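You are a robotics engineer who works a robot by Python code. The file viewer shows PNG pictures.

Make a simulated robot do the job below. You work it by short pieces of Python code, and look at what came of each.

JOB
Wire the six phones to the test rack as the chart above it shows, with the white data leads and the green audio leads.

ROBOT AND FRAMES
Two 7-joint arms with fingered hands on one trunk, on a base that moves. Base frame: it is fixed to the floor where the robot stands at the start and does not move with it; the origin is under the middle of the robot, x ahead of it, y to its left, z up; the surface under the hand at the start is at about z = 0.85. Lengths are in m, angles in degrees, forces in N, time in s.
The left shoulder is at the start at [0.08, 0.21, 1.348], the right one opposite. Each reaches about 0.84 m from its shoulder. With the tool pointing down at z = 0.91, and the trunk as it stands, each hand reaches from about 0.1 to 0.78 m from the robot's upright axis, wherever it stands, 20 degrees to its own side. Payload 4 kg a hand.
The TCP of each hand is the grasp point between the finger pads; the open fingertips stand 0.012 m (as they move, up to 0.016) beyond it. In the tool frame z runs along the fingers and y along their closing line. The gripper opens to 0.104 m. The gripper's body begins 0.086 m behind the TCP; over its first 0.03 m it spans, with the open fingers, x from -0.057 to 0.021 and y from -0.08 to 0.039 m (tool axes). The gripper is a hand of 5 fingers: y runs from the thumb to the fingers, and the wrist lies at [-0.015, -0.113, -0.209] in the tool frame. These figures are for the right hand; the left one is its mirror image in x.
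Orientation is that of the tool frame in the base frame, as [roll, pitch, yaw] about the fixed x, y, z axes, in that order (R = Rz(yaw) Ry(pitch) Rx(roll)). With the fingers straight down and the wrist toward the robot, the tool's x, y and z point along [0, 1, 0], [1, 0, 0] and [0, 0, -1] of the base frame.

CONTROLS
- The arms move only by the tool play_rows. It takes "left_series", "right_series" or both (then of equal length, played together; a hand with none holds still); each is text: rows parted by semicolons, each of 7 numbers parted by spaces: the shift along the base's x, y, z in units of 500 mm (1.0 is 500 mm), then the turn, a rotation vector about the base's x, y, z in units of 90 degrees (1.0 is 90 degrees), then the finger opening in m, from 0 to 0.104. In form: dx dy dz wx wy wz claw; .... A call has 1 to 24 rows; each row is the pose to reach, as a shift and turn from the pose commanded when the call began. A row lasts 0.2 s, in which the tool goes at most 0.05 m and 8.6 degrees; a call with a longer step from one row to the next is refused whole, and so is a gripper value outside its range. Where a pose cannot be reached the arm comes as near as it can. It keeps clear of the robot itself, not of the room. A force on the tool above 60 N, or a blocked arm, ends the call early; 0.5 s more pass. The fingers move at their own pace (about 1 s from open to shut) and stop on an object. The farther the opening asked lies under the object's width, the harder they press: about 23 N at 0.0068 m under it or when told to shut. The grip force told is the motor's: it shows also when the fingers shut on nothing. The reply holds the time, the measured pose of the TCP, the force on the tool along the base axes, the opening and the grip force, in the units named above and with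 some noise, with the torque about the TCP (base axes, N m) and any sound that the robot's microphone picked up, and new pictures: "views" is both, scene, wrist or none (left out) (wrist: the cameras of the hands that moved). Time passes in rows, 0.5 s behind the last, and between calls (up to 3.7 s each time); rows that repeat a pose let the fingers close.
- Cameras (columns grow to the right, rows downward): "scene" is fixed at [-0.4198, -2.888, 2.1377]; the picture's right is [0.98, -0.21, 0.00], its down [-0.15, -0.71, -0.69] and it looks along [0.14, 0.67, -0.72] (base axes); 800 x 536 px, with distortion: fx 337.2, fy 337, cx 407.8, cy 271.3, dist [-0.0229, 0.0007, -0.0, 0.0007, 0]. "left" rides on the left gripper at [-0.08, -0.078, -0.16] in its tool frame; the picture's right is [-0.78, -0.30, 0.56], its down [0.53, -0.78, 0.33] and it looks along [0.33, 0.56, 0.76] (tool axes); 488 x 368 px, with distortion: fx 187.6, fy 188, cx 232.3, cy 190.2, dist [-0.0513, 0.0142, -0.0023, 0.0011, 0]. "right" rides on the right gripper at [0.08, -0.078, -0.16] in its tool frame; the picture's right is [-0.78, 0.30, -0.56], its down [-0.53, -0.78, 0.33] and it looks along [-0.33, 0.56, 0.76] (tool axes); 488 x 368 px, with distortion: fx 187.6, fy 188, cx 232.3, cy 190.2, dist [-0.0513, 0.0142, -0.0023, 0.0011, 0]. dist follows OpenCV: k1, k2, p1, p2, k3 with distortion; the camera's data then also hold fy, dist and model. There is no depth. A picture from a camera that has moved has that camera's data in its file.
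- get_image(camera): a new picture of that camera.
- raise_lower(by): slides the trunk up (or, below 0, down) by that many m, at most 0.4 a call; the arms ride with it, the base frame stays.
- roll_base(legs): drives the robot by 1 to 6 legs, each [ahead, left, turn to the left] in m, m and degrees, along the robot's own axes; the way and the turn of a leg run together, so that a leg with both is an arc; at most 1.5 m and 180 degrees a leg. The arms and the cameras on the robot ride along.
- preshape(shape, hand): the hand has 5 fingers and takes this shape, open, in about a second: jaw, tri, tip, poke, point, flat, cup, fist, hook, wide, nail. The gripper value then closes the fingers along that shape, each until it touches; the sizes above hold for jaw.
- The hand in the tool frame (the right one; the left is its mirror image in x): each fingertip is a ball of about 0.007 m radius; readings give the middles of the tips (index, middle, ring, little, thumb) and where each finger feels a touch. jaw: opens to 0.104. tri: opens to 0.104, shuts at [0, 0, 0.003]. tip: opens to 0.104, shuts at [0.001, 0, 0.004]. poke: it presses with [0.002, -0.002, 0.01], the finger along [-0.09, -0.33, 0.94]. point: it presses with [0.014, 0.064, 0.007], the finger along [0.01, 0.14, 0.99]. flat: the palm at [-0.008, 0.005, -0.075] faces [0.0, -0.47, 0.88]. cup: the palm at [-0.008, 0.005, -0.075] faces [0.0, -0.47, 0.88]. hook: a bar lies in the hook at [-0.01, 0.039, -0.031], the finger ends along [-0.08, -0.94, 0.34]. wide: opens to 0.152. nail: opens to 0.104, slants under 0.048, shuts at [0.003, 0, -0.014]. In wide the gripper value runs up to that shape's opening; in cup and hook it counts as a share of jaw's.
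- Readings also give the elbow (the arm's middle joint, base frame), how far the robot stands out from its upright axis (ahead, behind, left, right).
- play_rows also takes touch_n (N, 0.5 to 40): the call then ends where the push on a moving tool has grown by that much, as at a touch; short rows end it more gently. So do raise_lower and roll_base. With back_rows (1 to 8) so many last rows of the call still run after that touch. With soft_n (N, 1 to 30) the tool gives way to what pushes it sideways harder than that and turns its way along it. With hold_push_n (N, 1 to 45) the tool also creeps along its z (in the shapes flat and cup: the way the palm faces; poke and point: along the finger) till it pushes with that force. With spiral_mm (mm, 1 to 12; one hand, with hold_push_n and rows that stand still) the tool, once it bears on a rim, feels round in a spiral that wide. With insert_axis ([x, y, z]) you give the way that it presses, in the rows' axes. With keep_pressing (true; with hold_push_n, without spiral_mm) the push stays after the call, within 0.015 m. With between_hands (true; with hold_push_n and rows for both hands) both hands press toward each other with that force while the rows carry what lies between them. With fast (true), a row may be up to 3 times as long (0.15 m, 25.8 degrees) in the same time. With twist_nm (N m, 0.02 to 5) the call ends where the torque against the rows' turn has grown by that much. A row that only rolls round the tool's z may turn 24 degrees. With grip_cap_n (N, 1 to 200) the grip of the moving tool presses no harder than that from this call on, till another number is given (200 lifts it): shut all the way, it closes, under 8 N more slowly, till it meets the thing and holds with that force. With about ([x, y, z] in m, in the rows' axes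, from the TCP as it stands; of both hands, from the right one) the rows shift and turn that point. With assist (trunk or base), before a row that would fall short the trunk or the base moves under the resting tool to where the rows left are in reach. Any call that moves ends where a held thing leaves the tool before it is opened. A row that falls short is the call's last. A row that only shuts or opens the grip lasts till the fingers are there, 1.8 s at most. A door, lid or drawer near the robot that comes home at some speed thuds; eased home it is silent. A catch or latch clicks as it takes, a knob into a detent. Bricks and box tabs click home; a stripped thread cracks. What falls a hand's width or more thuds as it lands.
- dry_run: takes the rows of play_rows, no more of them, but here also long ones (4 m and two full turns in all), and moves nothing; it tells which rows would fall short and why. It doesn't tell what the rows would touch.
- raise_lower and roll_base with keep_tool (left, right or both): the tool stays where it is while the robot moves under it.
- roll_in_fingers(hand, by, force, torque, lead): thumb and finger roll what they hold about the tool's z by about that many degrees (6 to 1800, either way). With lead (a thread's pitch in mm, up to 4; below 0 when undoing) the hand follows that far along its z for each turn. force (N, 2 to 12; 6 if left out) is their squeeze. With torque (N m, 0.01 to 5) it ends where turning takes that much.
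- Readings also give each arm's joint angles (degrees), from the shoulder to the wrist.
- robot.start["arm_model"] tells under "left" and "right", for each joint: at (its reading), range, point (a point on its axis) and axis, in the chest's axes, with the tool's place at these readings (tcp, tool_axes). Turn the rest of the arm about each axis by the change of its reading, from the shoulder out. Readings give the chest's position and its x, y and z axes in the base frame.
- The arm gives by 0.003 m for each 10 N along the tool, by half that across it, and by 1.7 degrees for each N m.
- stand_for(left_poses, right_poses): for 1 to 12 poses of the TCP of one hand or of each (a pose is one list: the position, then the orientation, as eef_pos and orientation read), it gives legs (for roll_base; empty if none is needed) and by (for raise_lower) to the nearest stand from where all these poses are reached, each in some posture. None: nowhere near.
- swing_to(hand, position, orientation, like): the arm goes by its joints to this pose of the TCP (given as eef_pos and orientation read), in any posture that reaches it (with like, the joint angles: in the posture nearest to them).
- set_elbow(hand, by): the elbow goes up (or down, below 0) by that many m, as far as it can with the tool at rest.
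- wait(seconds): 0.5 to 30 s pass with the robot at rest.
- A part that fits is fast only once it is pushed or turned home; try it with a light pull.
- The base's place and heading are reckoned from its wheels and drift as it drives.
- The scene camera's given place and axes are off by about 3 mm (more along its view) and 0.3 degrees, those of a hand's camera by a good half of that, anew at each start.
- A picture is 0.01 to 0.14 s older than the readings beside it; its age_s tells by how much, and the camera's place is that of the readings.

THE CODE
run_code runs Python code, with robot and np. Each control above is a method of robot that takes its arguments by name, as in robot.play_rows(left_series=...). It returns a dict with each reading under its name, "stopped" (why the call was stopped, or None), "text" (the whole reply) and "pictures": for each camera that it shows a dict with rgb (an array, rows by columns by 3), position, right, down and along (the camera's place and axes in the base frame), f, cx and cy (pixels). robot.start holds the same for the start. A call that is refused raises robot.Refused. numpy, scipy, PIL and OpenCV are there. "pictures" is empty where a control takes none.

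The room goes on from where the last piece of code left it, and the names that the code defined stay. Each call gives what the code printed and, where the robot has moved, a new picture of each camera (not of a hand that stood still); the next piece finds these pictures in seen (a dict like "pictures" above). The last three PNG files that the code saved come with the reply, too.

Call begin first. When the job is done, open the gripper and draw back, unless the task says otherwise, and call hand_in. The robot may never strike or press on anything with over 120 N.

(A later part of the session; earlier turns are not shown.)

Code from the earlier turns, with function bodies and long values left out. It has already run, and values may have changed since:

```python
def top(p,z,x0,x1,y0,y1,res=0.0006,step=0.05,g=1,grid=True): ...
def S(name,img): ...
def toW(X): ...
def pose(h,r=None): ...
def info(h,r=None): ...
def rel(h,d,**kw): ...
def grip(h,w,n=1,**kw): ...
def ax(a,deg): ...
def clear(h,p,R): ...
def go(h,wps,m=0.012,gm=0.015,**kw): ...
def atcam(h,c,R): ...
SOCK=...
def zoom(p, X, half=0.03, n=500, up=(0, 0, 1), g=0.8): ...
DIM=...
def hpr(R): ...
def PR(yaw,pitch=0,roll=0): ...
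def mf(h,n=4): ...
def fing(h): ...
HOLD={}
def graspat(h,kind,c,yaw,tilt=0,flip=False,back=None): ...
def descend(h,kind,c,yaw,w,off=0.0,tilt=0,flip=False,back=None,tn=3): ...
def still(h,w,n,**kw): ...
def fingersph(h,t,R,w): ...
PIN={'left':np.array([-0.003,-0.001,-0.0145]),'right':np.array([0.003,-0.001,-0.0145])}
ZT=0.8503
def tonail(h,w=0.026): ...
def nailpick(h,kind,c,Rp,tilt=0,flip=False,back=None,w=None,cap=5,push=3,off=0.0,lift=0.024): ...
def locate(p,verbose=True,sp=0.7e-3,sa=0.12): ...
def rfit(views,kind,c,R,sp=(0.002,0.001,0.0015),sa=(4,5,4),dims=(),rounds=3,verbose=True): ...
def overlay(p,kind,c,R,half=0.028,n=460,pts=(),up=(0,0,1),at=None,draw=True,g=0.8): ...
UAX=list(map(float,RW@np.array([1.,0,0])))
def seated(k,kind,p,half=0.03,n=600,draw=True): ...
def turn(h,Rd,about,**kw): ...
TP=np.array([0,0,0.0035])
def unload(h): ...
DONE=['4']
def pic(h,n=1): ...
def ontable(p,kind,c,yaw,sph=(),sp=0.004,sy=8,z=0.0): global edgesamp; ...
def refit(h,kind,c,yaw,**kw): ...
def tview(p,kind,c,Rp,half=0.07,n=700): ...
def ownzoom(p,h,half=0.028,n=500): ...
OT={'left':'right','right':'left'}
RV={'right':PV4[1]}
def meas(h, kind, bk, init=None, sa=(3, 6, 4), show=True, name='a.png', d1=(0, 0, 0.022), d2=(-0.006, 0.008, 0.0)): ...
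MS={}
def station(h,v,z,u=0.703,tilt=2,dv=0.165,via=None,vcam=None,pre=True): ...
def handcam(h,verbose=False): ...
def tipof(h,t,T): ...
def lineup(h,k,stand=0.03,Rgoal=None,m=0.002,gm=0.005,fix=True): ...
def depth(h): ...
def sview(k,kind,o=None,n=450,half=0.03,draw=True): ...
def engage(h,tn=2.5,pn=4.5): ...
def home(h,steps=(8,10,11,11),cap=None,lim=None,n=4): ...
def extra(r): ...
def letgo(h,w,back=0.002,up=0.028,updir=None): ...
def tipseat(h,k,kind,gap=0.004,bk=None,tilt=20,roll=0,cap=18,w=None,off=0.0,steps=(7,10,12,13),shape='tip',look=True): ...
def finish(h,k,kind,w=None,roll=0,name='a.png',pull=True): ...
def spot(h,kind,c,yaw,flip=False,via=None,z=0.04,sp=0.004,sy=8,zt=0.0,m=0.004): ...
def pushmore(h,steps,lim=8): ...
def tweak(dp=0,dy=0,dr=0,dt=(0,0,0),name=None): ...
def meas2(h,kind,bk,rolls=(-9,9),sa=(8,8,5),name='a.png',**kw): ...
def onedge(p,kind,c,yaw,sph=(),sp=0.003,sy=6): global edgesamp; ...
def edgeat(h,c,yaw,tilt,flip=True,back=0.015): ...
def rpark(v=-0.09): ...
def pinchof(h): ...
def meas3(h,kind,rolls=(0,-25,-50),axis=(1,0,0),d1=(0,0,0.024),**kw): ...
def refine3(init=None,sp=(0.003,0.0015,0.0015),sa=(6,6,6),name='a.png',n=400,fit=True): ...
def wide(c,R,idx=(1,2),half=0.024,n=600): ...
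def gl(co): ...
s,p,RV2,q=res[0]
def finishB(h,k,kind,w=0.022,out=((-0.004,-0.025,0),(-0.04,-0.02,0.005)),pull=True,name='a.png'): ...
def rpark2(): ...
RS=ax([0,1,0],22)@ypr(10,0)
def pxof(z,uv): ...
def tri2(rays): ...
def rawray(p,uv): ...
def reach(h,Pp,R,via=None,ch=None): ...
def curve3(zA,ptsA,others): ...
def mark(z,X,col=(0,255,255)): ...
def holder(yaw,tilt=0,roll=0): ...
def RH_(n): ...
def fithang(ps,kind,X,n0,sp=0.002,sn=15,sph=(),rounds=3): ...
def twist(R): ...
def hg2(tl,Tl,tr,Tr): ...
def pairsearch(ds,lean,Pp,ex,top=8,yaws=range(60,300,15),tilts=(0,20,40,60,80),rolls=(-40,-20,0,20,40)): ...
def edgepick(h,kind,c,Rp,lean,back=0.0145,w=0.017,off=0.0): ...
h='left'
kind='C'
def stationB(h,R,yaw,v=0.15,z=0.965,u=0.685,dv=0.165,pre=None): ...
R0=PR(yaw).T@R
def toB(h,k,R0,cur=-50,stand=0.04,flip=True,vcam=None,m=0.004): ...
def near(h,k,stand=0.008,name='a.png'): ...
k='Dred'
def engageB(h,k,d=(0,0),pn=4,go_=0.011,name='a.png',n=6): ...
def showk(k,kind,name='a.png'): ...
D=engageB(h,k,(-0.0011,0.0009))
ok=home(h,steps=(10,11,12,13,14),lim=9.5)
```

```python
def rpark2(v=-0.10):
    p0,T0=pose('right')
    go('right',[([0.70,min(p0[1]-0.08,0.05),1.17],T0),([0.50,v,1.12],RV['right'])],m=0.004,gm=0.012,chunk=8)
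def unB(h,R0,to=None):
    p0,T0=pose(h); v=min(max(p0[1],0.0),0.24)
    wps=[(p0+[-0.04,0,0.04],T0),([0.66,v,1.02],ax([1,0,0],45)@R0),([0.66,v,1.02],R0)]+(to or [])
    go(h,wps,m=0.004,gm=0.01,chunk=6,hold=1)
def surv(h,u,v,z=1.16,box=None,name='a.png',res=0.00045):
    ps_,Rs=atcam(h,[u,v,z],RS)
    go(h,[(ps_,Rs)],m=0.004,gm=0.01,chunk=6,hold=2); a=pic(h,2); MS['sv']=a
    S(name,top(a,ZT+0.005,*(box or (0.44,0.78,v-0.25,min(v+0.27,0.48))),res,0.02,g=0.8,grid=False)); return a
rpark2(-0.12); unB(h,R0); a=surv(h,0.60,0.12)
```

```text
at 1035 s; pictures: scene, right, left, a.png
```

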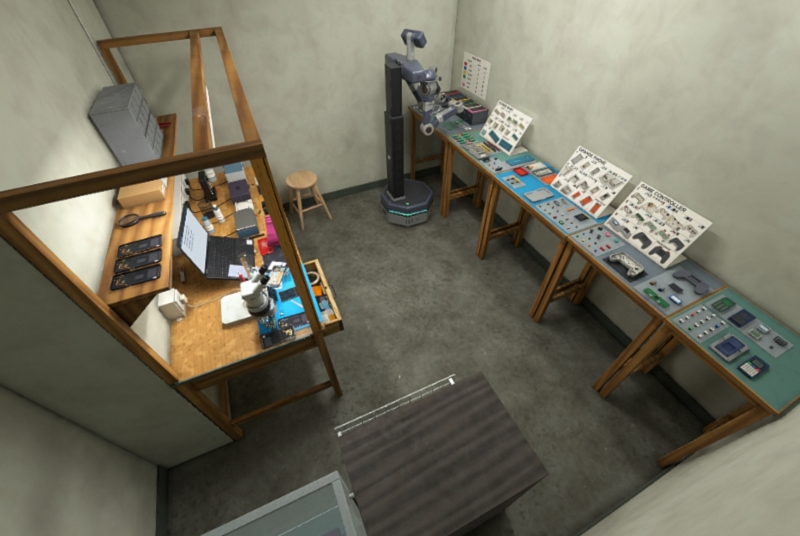

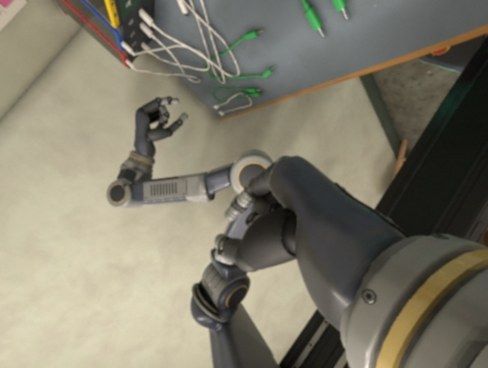

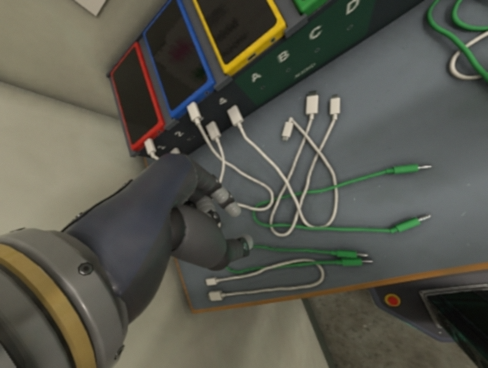

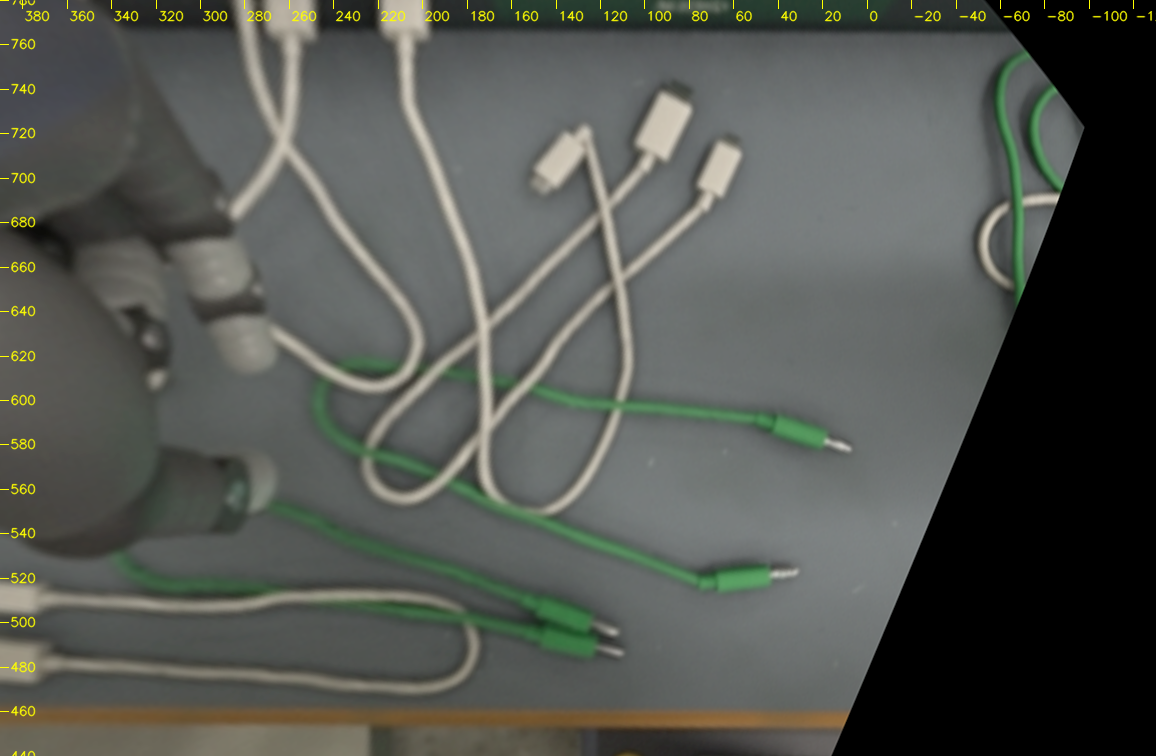

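```python
kind='J'; a=MS['sv']
c,Rp=ontable(a,'J',[0.5215,0.044],-86,sp=0.003,sy=6); yaw=hpr(Rp)[0]
t,R=graspat(h,kind,c,yaw,tilt=20,back=0.015)
print(reach(h,t+[0,0,0.04],R))
go(h,[(t+[0,0.01,0.09],R),(t+[0,0.012,0.035],R)],m=0.004,chunk=8,hold=2,w=0.018); info(h)
p,c,Rp=refit(h,kind,c,yaw,sp=0.002,sy=5); S('a.png',tview(p,kind,c,Rp,0.04,600))
```

```text
J front [521.   44.7 854.6] ypr [-83.3  -0.    0. ] n [53] rms [0.08] sd [0.3 0.3 0.6 1.4 1.4 0.9] 
(array([-43., -34.,  35., 128.,  20., -58.,  30.]), 19, 3, array([0.116, 0.223, 1.032]))
left p [0.5175 0.073  0.898 ] x [-0.12  0.93 -0.34] z [ 0.04 -0.34 -0.94] F [ 0.3 -0.1 -0.4] T [ 0.03 -0.04 -0.03] w 0.0188 g 0.0 
   q [-37.3, -33.4, 33.1, 127.0, 22.3, -56.7, 24.4] elb [0.105 0.209 1.029] stop None
J front [521.3  44.6 854.6] ypr [-83.   0.  -0.] n [44] rms [0.08] sd [0.4 0.3 0.6 1.4 1.4 1.1]
at 1037 s; pictures: scene, left, a.png
```

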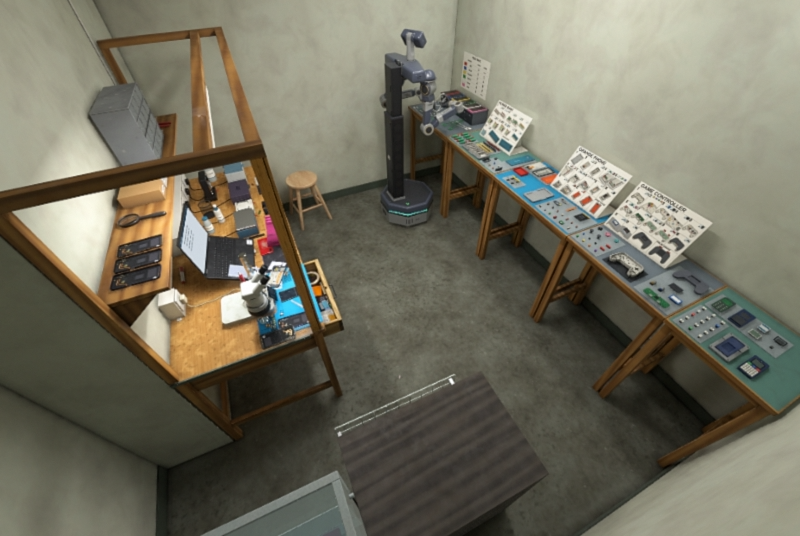

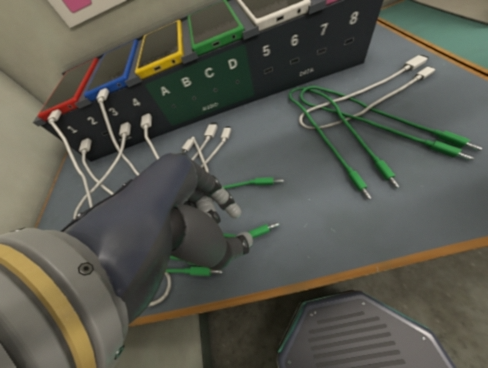

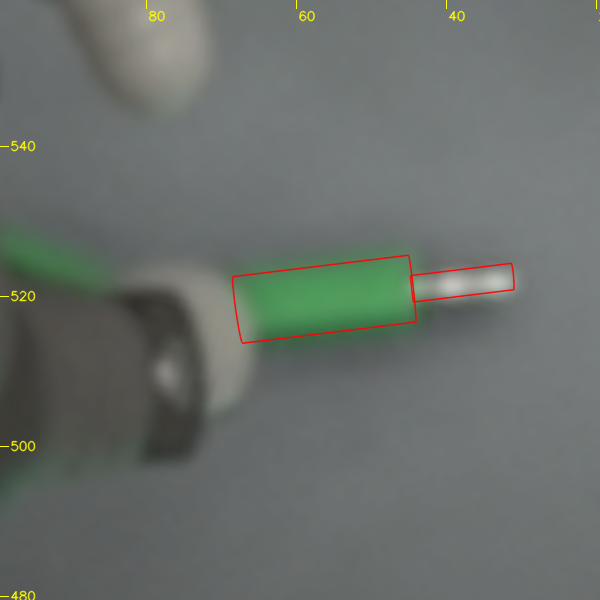

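```python
yaw=hpr(Rp)[0]
p1,t,R=descend(h,kind,c,yaw,0.016,tilt=20,back=0.015,tn=2.5)
rel(h,[0,0,0.0005],hold=2); fing(h)
still(h,0.0,3,grip_cap_n=4); fing(h); print(mf(h,3)); a0=pic(h,2)
tG,TG=pose(h); HOLD[h]=(kind,TG.T@(c-tG),TG.T@Rp)
rel(h,[0,0,0.012],dl=0.004,hold=2); fing(h); a1=pic(h,2); t1,T1=pose(h)
S('b.png',np.hstack([overlay(a0,kind,c,Rp,0.03,500),overlay(a1,kind,t1+T1@HOLD[h][1],T1@HOLD[h][2],0.03,500)]))
```

```text
STOPPED stopped in row 11 (left hand): the force on the tool changed by as much as was asked; the commanded pose now lies on the row's line, as far along as the tool got
down: z 0.8626 dz 0.5 dxy [-0.   1.9] F [0.53 0.06 0.41]
  w 0.0186 g 0.1 idx [ 0.2 15.3  4.8] th [  0.  -16.3   2.7] touch None
  w 0.0179 g 0.2 idx [ 0.2 15.3  4.8] th [  0.  -16.3   2.7] touch None
  w 0.0054 g 4.0 idx [-1.3  8.9  3.3] th [ 0.  -8.8  2.6] touch [[0.0004, 0.0042, 0.006], None, None, None, [0.0003, -0.0028, 0.0045]]
[-0.38 -0.16  0.25]
STOPPED stopped in row 4 (left hand): the held thing left the tool; the commanded pose is now the measured one
left p [0.5188 0.0619 0.8697] x [-0.11  0.93 -0.34] z [ 0.05 -0.34 -0.94] F [-0.2 -0.7 -0.1] T [-0.02  0.    0.01] w 0.0001 g 4.1 
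   q [-35.7, -33.7, 27.0, 122.8, 17.5, -50.4, 26.5] elb [0.105 0.211 1.031] stop stopped in row 4 (left hand): the held thing left the tool; the commanded pose is now the measured one
Traceback (most recent call last):
  File "code162", line 7, in <module>
    rel(h,[0,0,0.012],dl=0.004,hold=2); fing(h); a1=pic(h,2); t1,T1=pose(h)
    ~~~^^^^^^^^^^^^^^^^^^^^^^^^^^^^^^^
  File "code5", line 29, in rel
    def rel(h,d,**kw): return mv(h,pose(h)[0]+np.asarray(d,float),**kw)
                              ~~^^^^^^^^^^^^^^^^^^^^^^^^^^^^^^^^^^^^^^^
  File "code5", line 28, in mv
    def mv(h,p=None,R=None,**kw): return path(h,[(p,R)],**kw)
                                         ~~~~^^^^^^^^^^^^^^^^
  File "code7", line 12, in path
    info(h); raise Abort(r['stopped'])
             ^^^^^^^^^^^^^^^^^^^^^^^^^
Abort: stopped in row 4 (left hand): the held thing left the tool; the commanded pose is now the measured one
at 1047 s; pictures: scene, left
```

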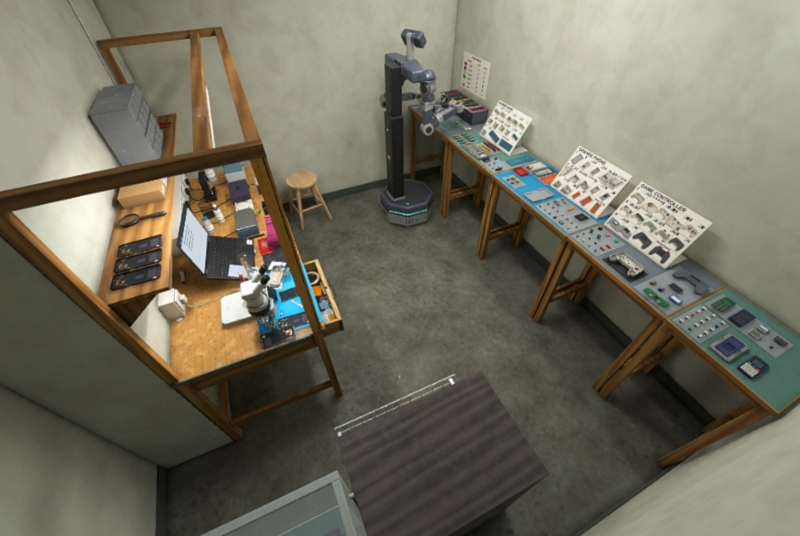

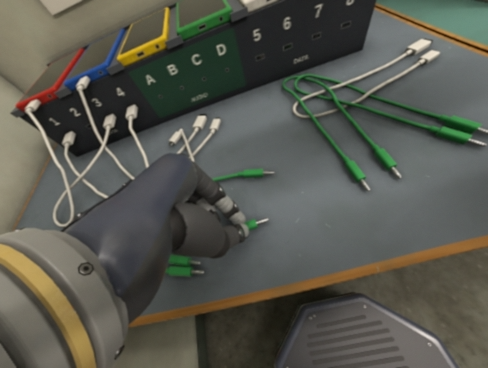

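```python
grip(h,0.02,2); rel(h,[0,0,0.05],dl=0.015); tonail(h,0.020)
p,c,Rp=spot(h,kind,c,yaw,sp=0.003,sy=6); im0=tview(p,kind,c,Rp,0.05,500)
nailpick(h,kind,c,Rp); still(h,0.0,2,grip_cap_n=8); fing(h)
a1=pic(h,2); t1,T1=pose(h)
S('b.png',np.hstack([im0[:500,:500],overlay(a1,kind,t1+T1@HOLD[h][1],T1@HOLD[h][2],0.03,500)]))
```

```text
J front [522.1  45.7 854.6] ypr [-87.3  -0.   -0. ] n [51] rms [0.11] sd [0.3 0.3 0.6 1.4 1.4 1. ] 
STOPPED stopped in row 11 (left hand): the force on the tool changed by as much as was asked; the commanded pose now lies on the row's line, as far along as the tool got
touch at [0.1 0.5 0.1]
None [-0.5  1.1 -0.9] [-0.23, 0.38, 2.09]
  w 0.019 g 0.1 idx [ -3.5  16.2 -13.8] th [ -2.8 -16.4 -15.5] touch [[-0.0058, 0.0143, -0.007], None, None, None, None]
None [-0.4  1.1 -1.2] [0.81, 0.32, 3.07]
  w 0.008 g 5.0 idx [ -3.9   9.2 -15.4] th [ -2.9 -12.3 -15.3] touch [[-0.0038, 0.0089, -0.0095], None, None, None, [-0.0035, -0.0058, -0.0143]]
  w 0.005 g 5.2 idx [ -3.5   8.3 -13.4] th [ -2.9 -12.3 -15.3] touch [[-0.0031, 0.0031, -0.012], None, None, None, [-0.0046, -0.0061, -0.0135]]
  w 0.0038 g 7.7 idx [ -4.    8.1 -12.6] th [ -3.5 -10.5 -14.6] touch [[-0.0019, 0.0032, -0.0105], None, None, None, [-0.0035, -0.0063, -0.0122]]
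at 1065 s; pictures: scene, left, b.png
```

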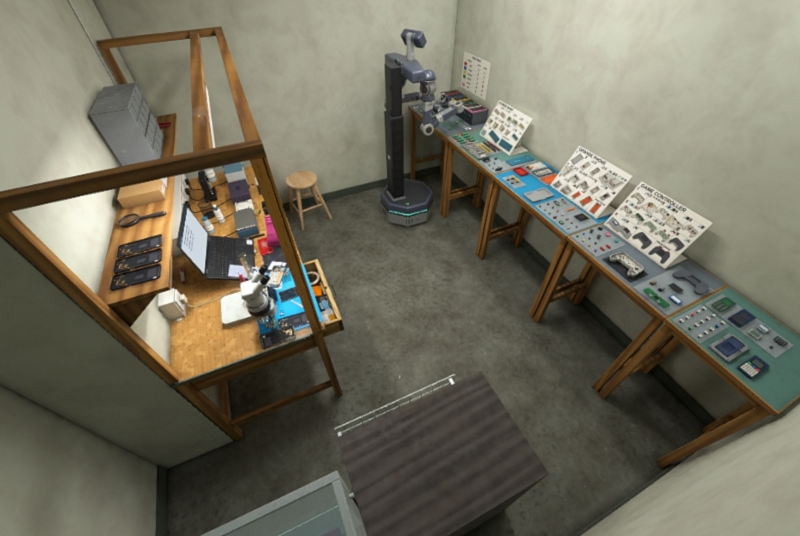

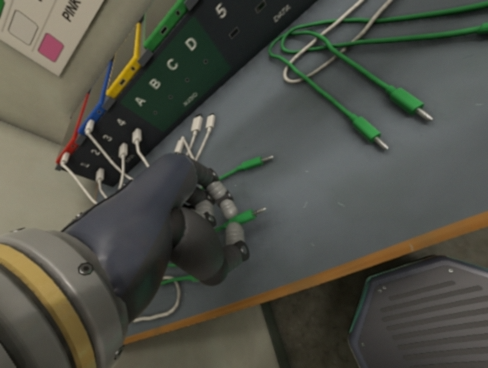

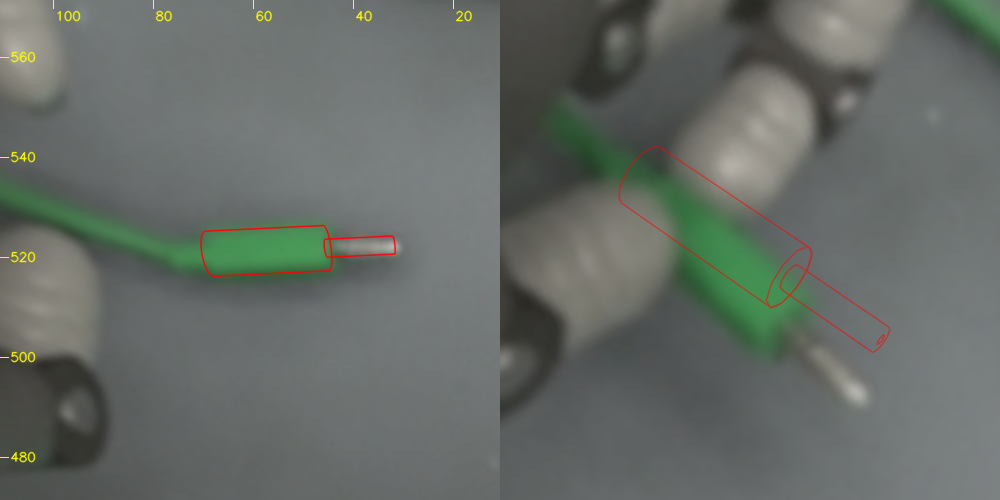

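```python
p0,T0=pose(h)
station(h,0.135,0.915,u=0.695,tilt=4,via=[(p0+[0,0,0.05],T0)],dv=0.165)
c_,R_=meas(h,kind,0.0175,sa=(1,8,8)); fing(h)
```

```text
w 0.004 g 8.2 idx [ -4.    8.2 -13.2] th [ -2.6 -12.6 -15. ] touch [[-0.0025, 0.0021, -0.0104], None, None, None, [-0.0028, -0.0061, -0.0129]]
Traceback (most recent call last):
  File "code164", line 3, in <module>
    station(h,0.135,0.915,u=0.695,tilt=4,via=[(p0+[0,0,0.05],T0)],dv=0.165)
    ~~~~~~~^^^^^^^^^^^^^^^^^^^^^^^^^^^^^^^^^^^^^^^^^^^^^^^^^^^^^^^^^^^^^^^^
  File "code67", line 45, in station
    go(o,([(p+[-0.03,SG[h]*0.06,0.02],Rr)] if pre else [])+[(p,Rr)],m=0.008,gm=0.008,chunk=8,hold=2); info(o)
    ~~^^^^^^^^^^^^^^^^^^^^^^^^^^^^^^^^^^^^^^^^^^^^^^^^^^^^^^^^^^^^^^^^^^^^^^^^^^^^^^^^^^^^^^^^^^^^^^
  File "code10", line 34, in go
    if c[0]<m or g<gm: raise Abort(f'clearance {c} handgap {g}')
                       ^^^^^^^^^^^^^^^^^^^^^^^^^^^^^^^^^^^^^^^^^
Abort: clearance (np.float64(0.005), np.int64(8), 'table') handgap 0.016
at 1071 s; pictures: scene, left
```

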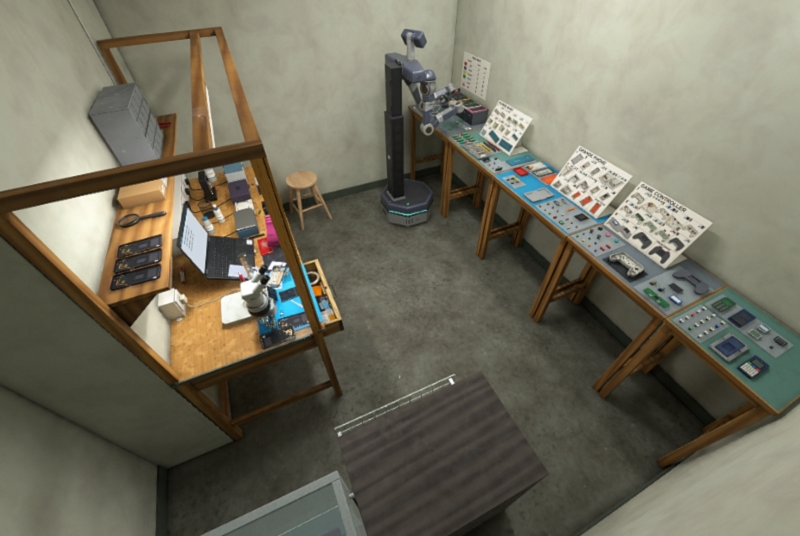

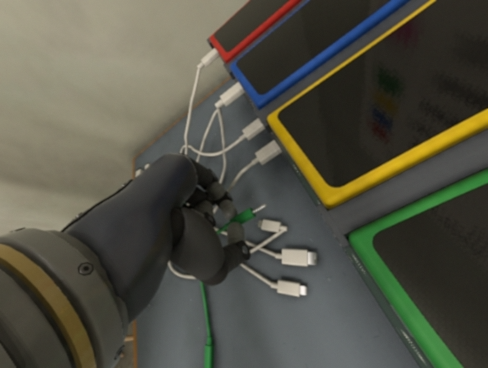

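```python
station(h,0.135,0.93,u=0.695,tilt=4,dv=0.165)
c_,R_=meas(h,kind,0.0175,sa=(1,8,8)); fing(h)
```

```text
w 0.004 g 8.2 idx [ -4.    8.2 -13.2] th [ -2.6 -12.6 -15. ] touch [[-0.0022, 0.0021, -0.01], None, None, None, [-0.0032, -0.0058, -0.0129]]
right p [0.6169 0.1321 0.9476] x [0.99 0.13 0.05] z [-0.14  0.83  0.54] F [ 0.2  0.8 -0.8] T [ 0.    0.   -0.01] w 0.0166 g 0.0 
   q [-10.7, 35.9, -45.9, 40.3, 124.8, -57.9, 65.1] elb [ 0.418 -0.296  1.019] stop None
locate left 0 59 shift [ 1.6  -0.97  0.5 ] rot [-0.02  0.03 -0.06] med 0.21
locate right 4 0 shift [ 0.22  0.52 -0.52] rot [0.05 0.06 0.15] med 0.26
J tip [731.6 131.5 931.5] hpr [-6.2  4.8  1.3] sd [0.08 0.16 0.05 0.88 0.32 0.73] noise [3.9, 3.5] {}
  rel. to pinch (mm) [21.1  0.4 -4.1] in hand [-6.1  0.7  0.8] cam-read [ 1.8 -0.3  0.1]
  w 0.0036 g 8.0 idx [ -4.2   8.  -12.9] th [ -3.2 -11.4 -15.3] touch [[-0.002, 0.003, -0.0095], None, None, None, [-0.003, -0.0064, -0.0135]]
at 1078 s; pictures: scene, right, left, a.png
```

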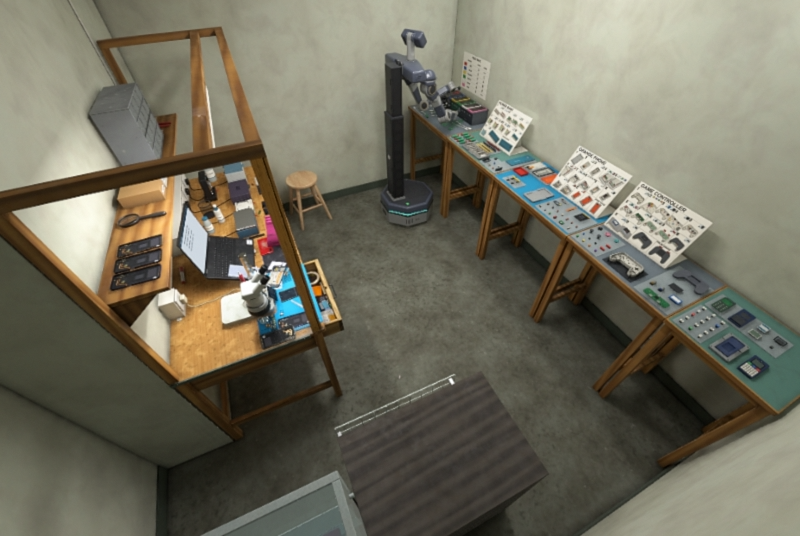

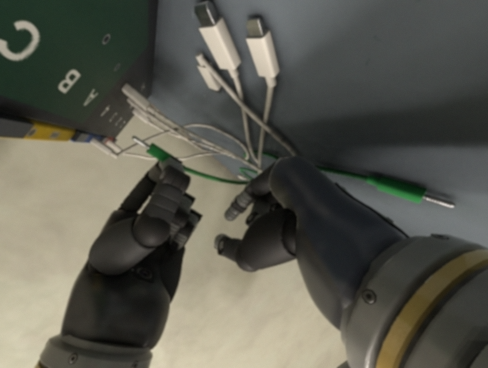

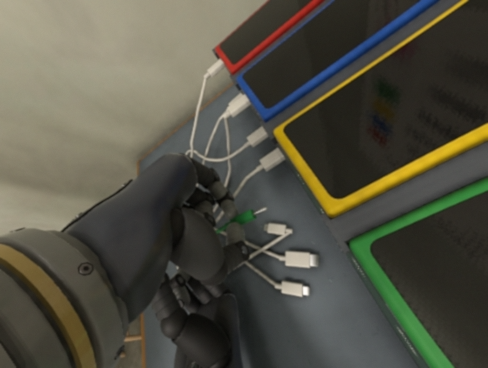

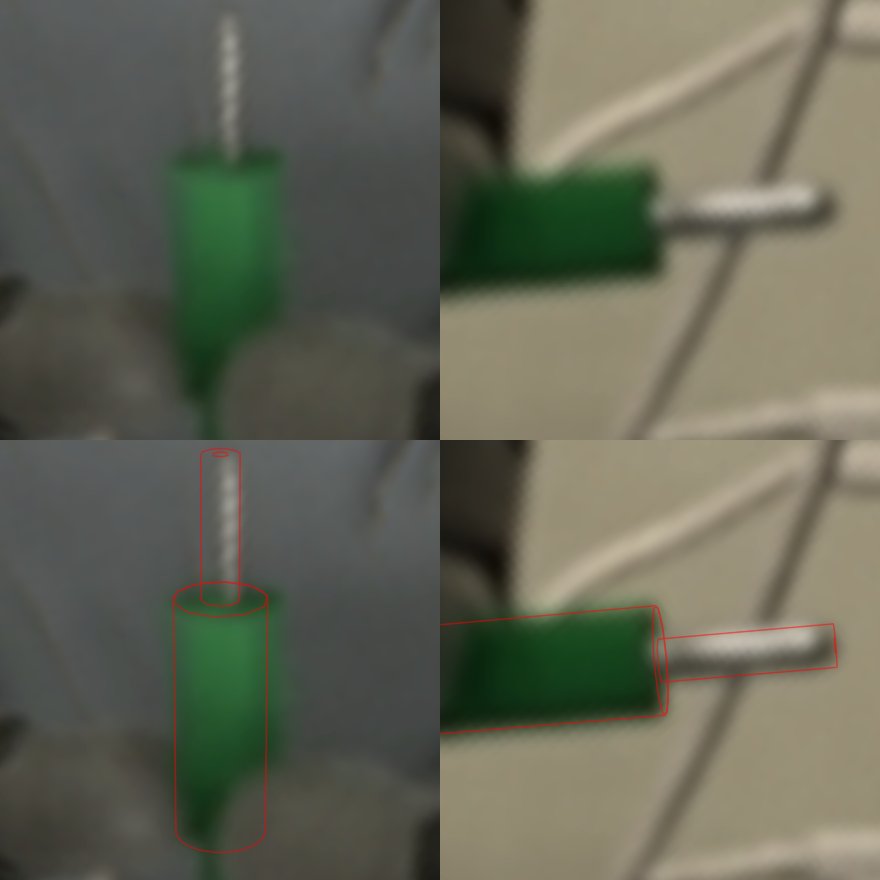

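```python
tweak(dt=(0,-0.5,0)); k='A'
a=lineup(h,k,0.02,PR(0.1,0,8)); MS['own']=np.hstack([ownzoom(MS['m']['a'],h,n=400),ownzoom(a,h,n=400)])
D=engage(h,tn=2,pn=3.5)
S('a.png',np.hstack([MS['own'],sview(k,kind,n=400)]))
```

```text
tip error [ 2.3 -0.8 -0.8] hpr [ 0.2 -0.1 -0.1] hand [6.4 0.  7.2] own shift [None, (np.float64(-1.6), np.float64(1.5), 0.93)]
tip error [ 2.3 -0.2 -0.6] hpr [ 0.2 -0.1 -0.1] hand [6.4 0.  7.2] own shift [None, (np.float64(-1.1), np.float64(0.8), 0.92)]
  w 0.0033 g 8.5 idx [ -4.6   7.4 -12.8] th [ -3.2 -12.6 -14.7] touch [[-0.0021, 0.0017, -0.0095], None, None, None, [-0.0041, -0.006, -0.0124]]
before [-3.8  1.   0.3]
STOPPED stopped in row 12 (left hand): the force on the tool changed by as much as was asked; the commanded pose now lies on the row's line, as far along as the tool got
touch [4.2 0.1 0.1] {}
push [5.5 0.1 0.1] [-2.2 -0.2  0. ] {}
  w 0.0032 g 8.1 idx [ -3.4   8.1 -13. ] th [ -4.1 -11.1 -15.3] touch [[-0.0011, 0.0015, -0.0099], None, None, None, [-0.0037, -0.0063, -0.0119]]
at 1086 s; pictures: scene, left, a.png
```

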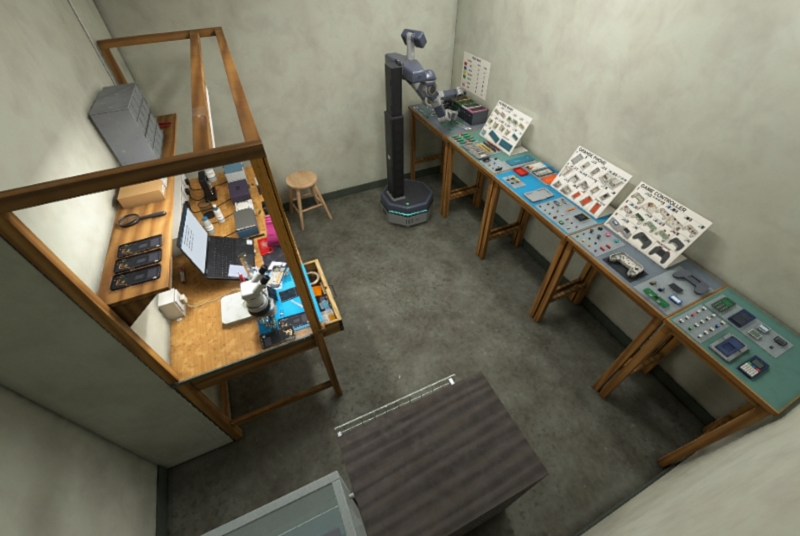

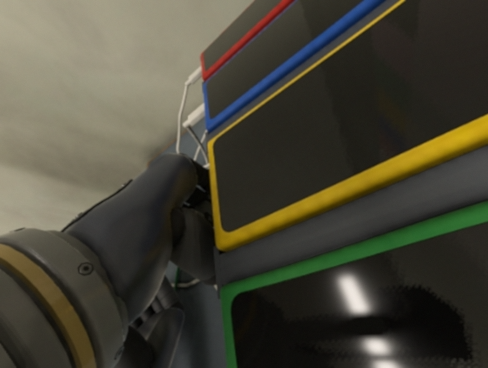

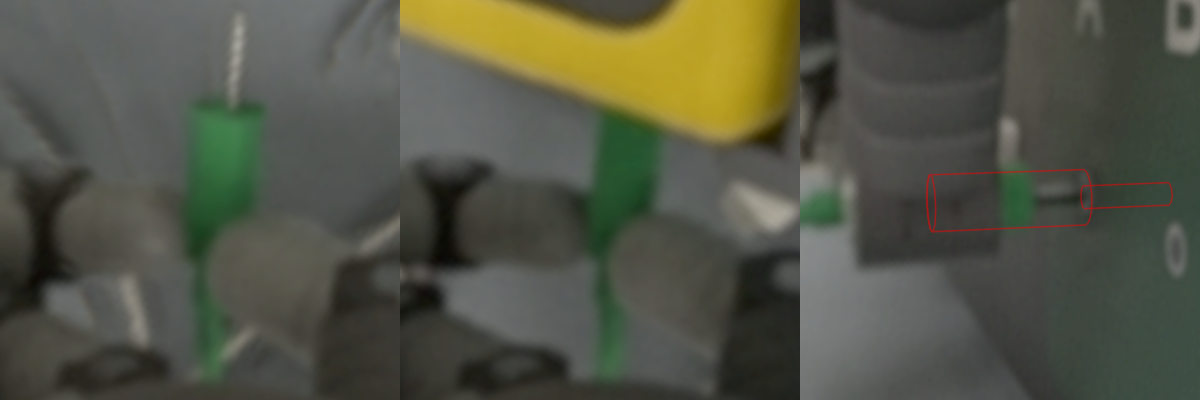

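```python
print(clear(h,*pose(h)))
ok=home(h,steps=(4.5,5.5,6.5),lim=9.0,n=3); print(clear(h,*pose(h)))
b=pic('right',2); S('a.png',np.hstack([seated(k,kind,b,0.03,500),zoom(b,SOCK[k]+[-0.02,0,0.05],0.07,500)['rgb']]))
```

```text
(np.float64(0.003), np.int64(8), 'rack')
4.5 None [6.5 0.2 0.4] [-3.7 -0.5  0. ] {}
5.5 None [8.1 0.2 0.4] [-2.8 -0.3 -0. ] {}
6.5 None [ 9.3  0.6 -0.2] [-3.8 -0.4 -0.1] {}
  w 0.0031 g 8.0 idx [ -3.4   8.1 -13. ] th [ -2.1 -11.4 -14.6] touch [[-0.0015, 0.0033, -0.0089], None, None, None, [-0.0027, -0.006, -0.012]]
(np.float64(-0.0), np.int64(8), 'rack')
at 1089 s; pictures: scene, left, a.png
```

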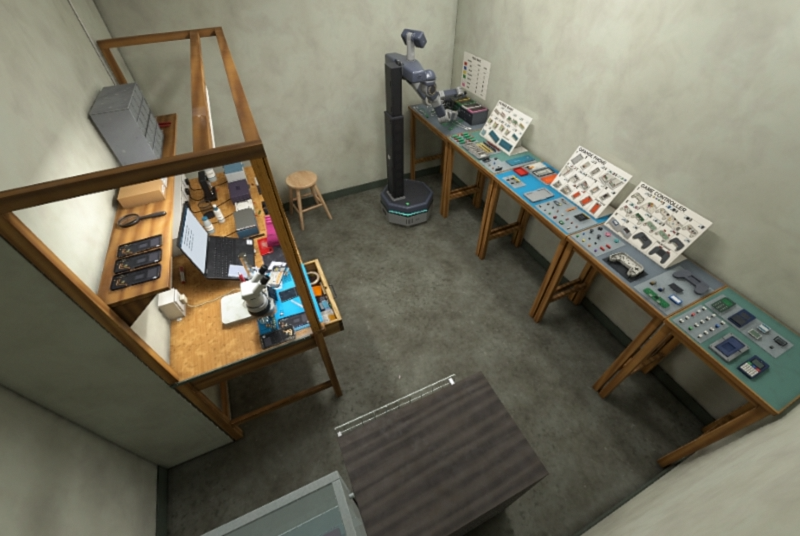

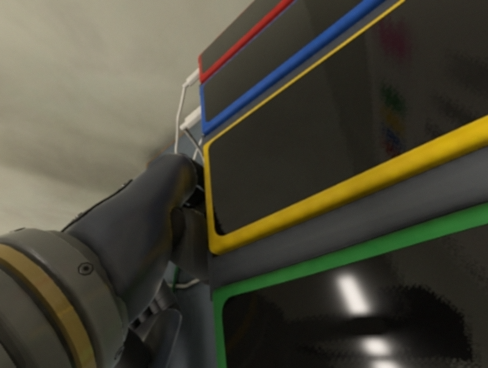

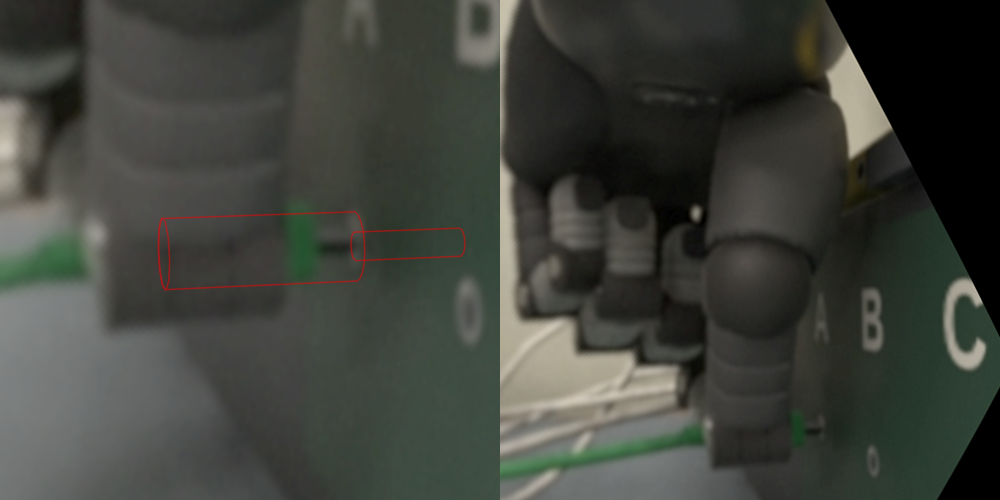

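```python
def leanback(h,deg,k):
    kind,cl,Rl=HOLD[h]; t,T=pose(h); cW_=t+T@cl; RW_=T@Rl
    about=cW_+RW_[:,0]*((t+T@PIN[h]-cW_)@RW_[:,0])
    turn(h,ax(T[:,1]*np.sign(T[1,1]),-deg),about,hold=1)
    t,T=pose(h); HOLD[h]=(kind,T.T@(cW_-t),T.T@RW_); print('leaned',clear(h,t+[0.004,0,0],T),mf(h,3)); fing(h)
rel(h,[-0.0008,0,0],hold=1); leanback(h,11,k)
ok=home(h,steps=(6,7,8,9,10),lim=15.5,n=3); print(ok,clear(h,*pose(h)))
b=pic('right',2); S('a.png',np.hstack([seated(k,kind,b,0.03,500),zoom(b,SOCK[k]+[-0.02,0,0.05],0.07,500)['rgb']]))
```

```text
leaned (np.float64(0.007), np.int64(3), 'rack') [-2.37 -0.62 -0.61]
  w 0.0029 g 7.7 idx [ -3.4   8.1 -13. ] th [ -2.9 -10.5 -13.6] touch [[-0.0013, 0.0031, -0.0103], None, None, None, [-0.0039, -0.0061, -0.0108]]
6 None [ 9.1 -0.6 -0.2] [-3.2 -0.4 -0.1] {}
7 None [10.3 -0.7 -0.3] [-4.8 -0.3  0.2] {}
8 None [12.6 -0.9 -0.1] [-4.4 -0.5  0.2] {}
9 None [15.  -1.   0.5] [-5.5 -0.9  0.5] {}
10 None [17.9 -1.3  0.7] [-4.4 -1.   1.5] {}
  w 0.0035 g 7.7 idx [ -4.3   7.2 -13.7] th [ -1.6 -11.9 -14.8] touch [[-0.0003, 0.0029, -0.009], None, None, None, [-0.004, -0.0059, -0.0078]]
False (np.float64(0.002), np.int64(3), 'rack')
at 1096 s; pictures: scene, left, a.png
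```

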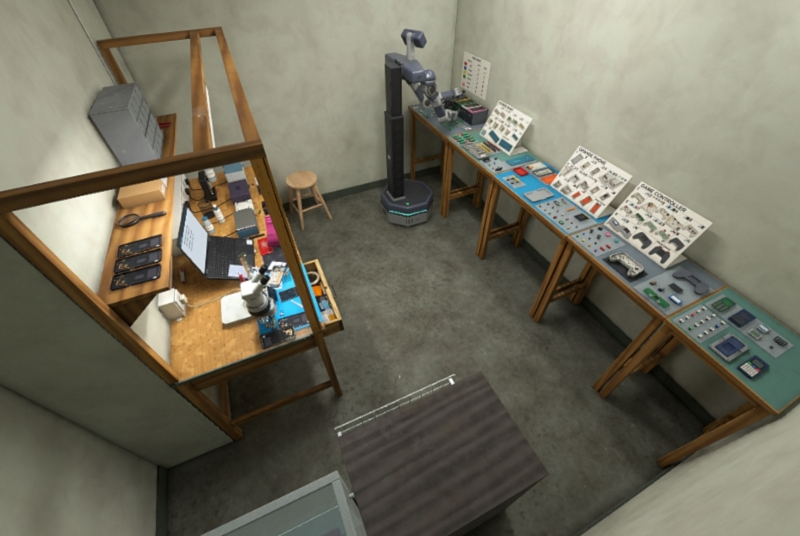

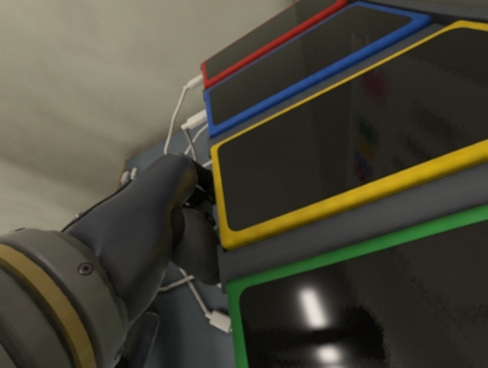

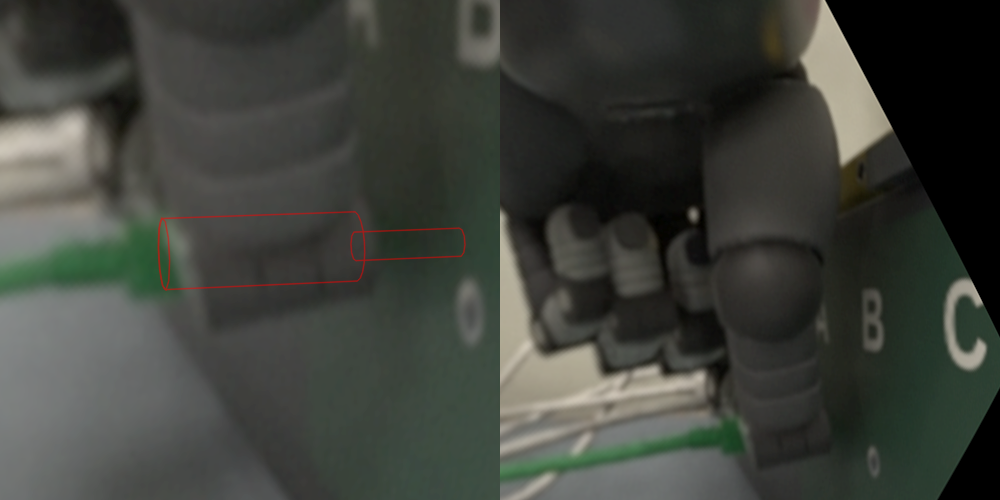

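```python
letgo(h,0.016,back=0.001)
ok=tipseat(h,k,kind,gap=0.004,bk=0.017,tilt=22,w=0.016); print(ok)
S('a.png',np.hstack([MS['pre'][0],MS['pre'][1],sview(k,kind)]))
```

```text
F [-2.46 -0.64  1.41]
  w 0.0163 g 0.1 idx [ -2.5  14.6 -13.4] th [ -2.5 -15.7 -14.8] touch None
hand error [ 1.  -0.3  0.7]
  w 0.0041 g 4.6 idx [-0.4  9.2  4. ] th [ -0.2 -11.1   3.9] touch [[-0.0004, 0.0044, 0.0044], None, None, None, [-0.0002, -0.0055, 0.0033]]
  w 0.0025 g 17.8 idx [-1.5  9.2  4.3] th [-0.7 -9.   2.9] touch [[-0.0011, 0.0034, 0.0046], None, None, None, [-0.0005, -0.0048, 0.0029]]
7 None [1.9 1.4 0.4] [-4.2  0.1 -0.1] {}
10 None [2.4 1.5 0.2] [-7.9  0.2  0.3] {}
12 None [ 3.5  0.4 -0.5] [-10.6  -0.2   0.7] {}
13 None [4.9 0.7 0.6] [-11.7  -0.7   0.8] {}
  w 0.0018 g 17.8 idx [-0.7  8.5  5.5] th [ 2.4 -8.7  1.7] touch [[-0.0003, 0.0041, 0.0038], None, None, None, [0.0009, -0.0053, 0.0021]]
False
at 1118 s; pictures: scene, left, a.png
```

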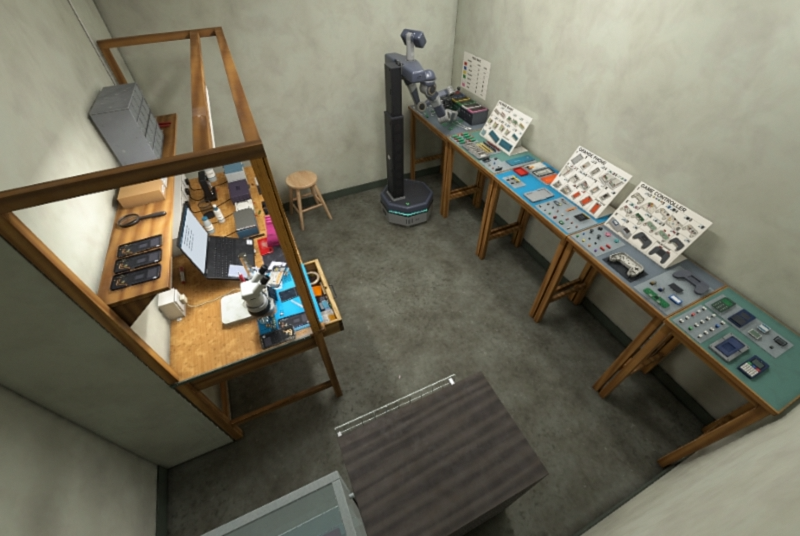

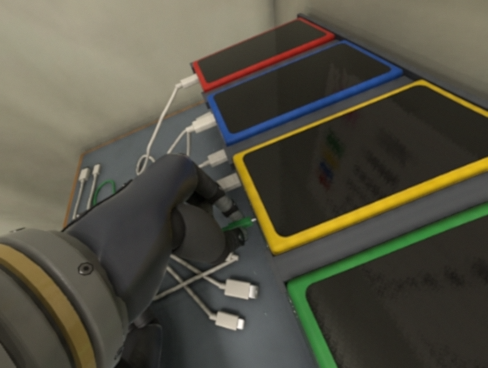

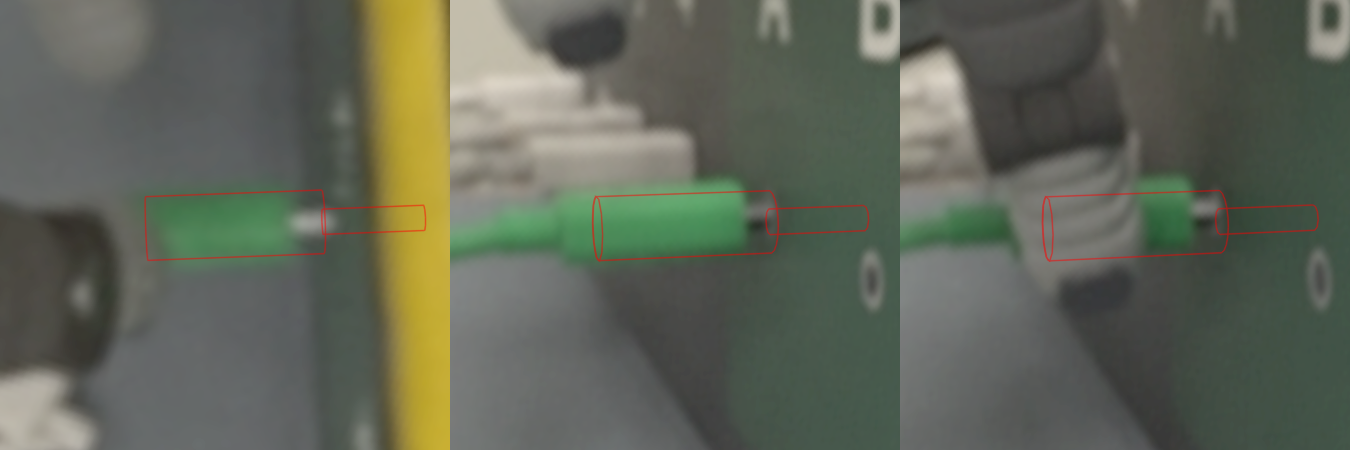

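```python
still(h,0.0,2,grip_cap_n=23,hold_push_n=12,insert_axis=UAX); fing(h)
ok=pushmore(h,(14,15,16,17),lim=7); print(ok)
S('a.png',np.hstack([sview(k,kind,draw=False),sview(k,kind)]))
```

```text
w 0.0017 g 23.2 idx [-1.2  7.8  4.4] th [ 0.8 -9.7  1.7] touch [[-0.001, 0.0036, 0.0039], None, None, None, [0.001, -0.0052, 0.003]]
14 None [ 2.7 -0.8 -0.7] [-9.1 -0.4  0.4] {'heard': 'snap'}
  w 0.0017 g 23.3 idx [-1.2  7.8  4.4] th [ 0.8 -9.7  1.7] touch [[-0.0011, 0.0038, 0.004], None, None, None, [-0.001, -0.0048, 0.0032]]
True
at 1120 s; pictures: scene, left, a.png
```

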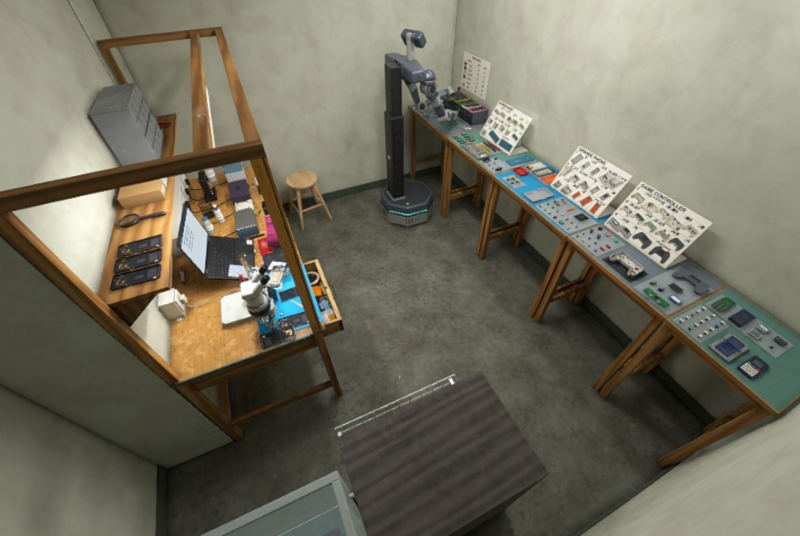

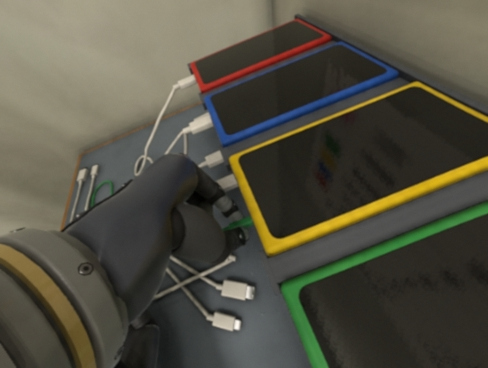

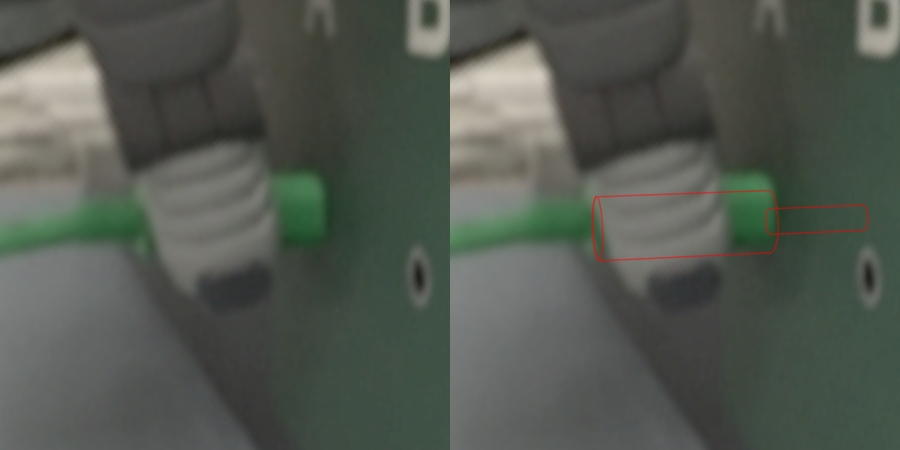

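```python
finish(h,k,kind,w=0.018); DONE.append(k); print(DONE)
pv=locate(pic('right',3),False); pl=locate(pic(h,3),False)
_=rfit([(pv,None,None,[]),(pl,None,None,fingersph(h,*pose(h),0))],'J',SOCK[k],PR(0),sp=(0.0003,0.001,0.001),sa=(1,2,2),dims=('W','L'))
```

```text
pull [-2.  -0.8  0.8] [-0.7  0.1 -0.4] {}
{}
['4', '3', '1', 'Dblue', 'Dred', 'A']
J tip [782.  141.5 897.1] hpr [-0.4  0.   0.2] sd [0.17 0.24 0.12 0.92 0.45 0.8 ] noise [4.4, 3.3] {'W': np.float64(0.71), 'L': np.float64(1.64)}
at 1126 s; pictures: scene, left, a.png
```

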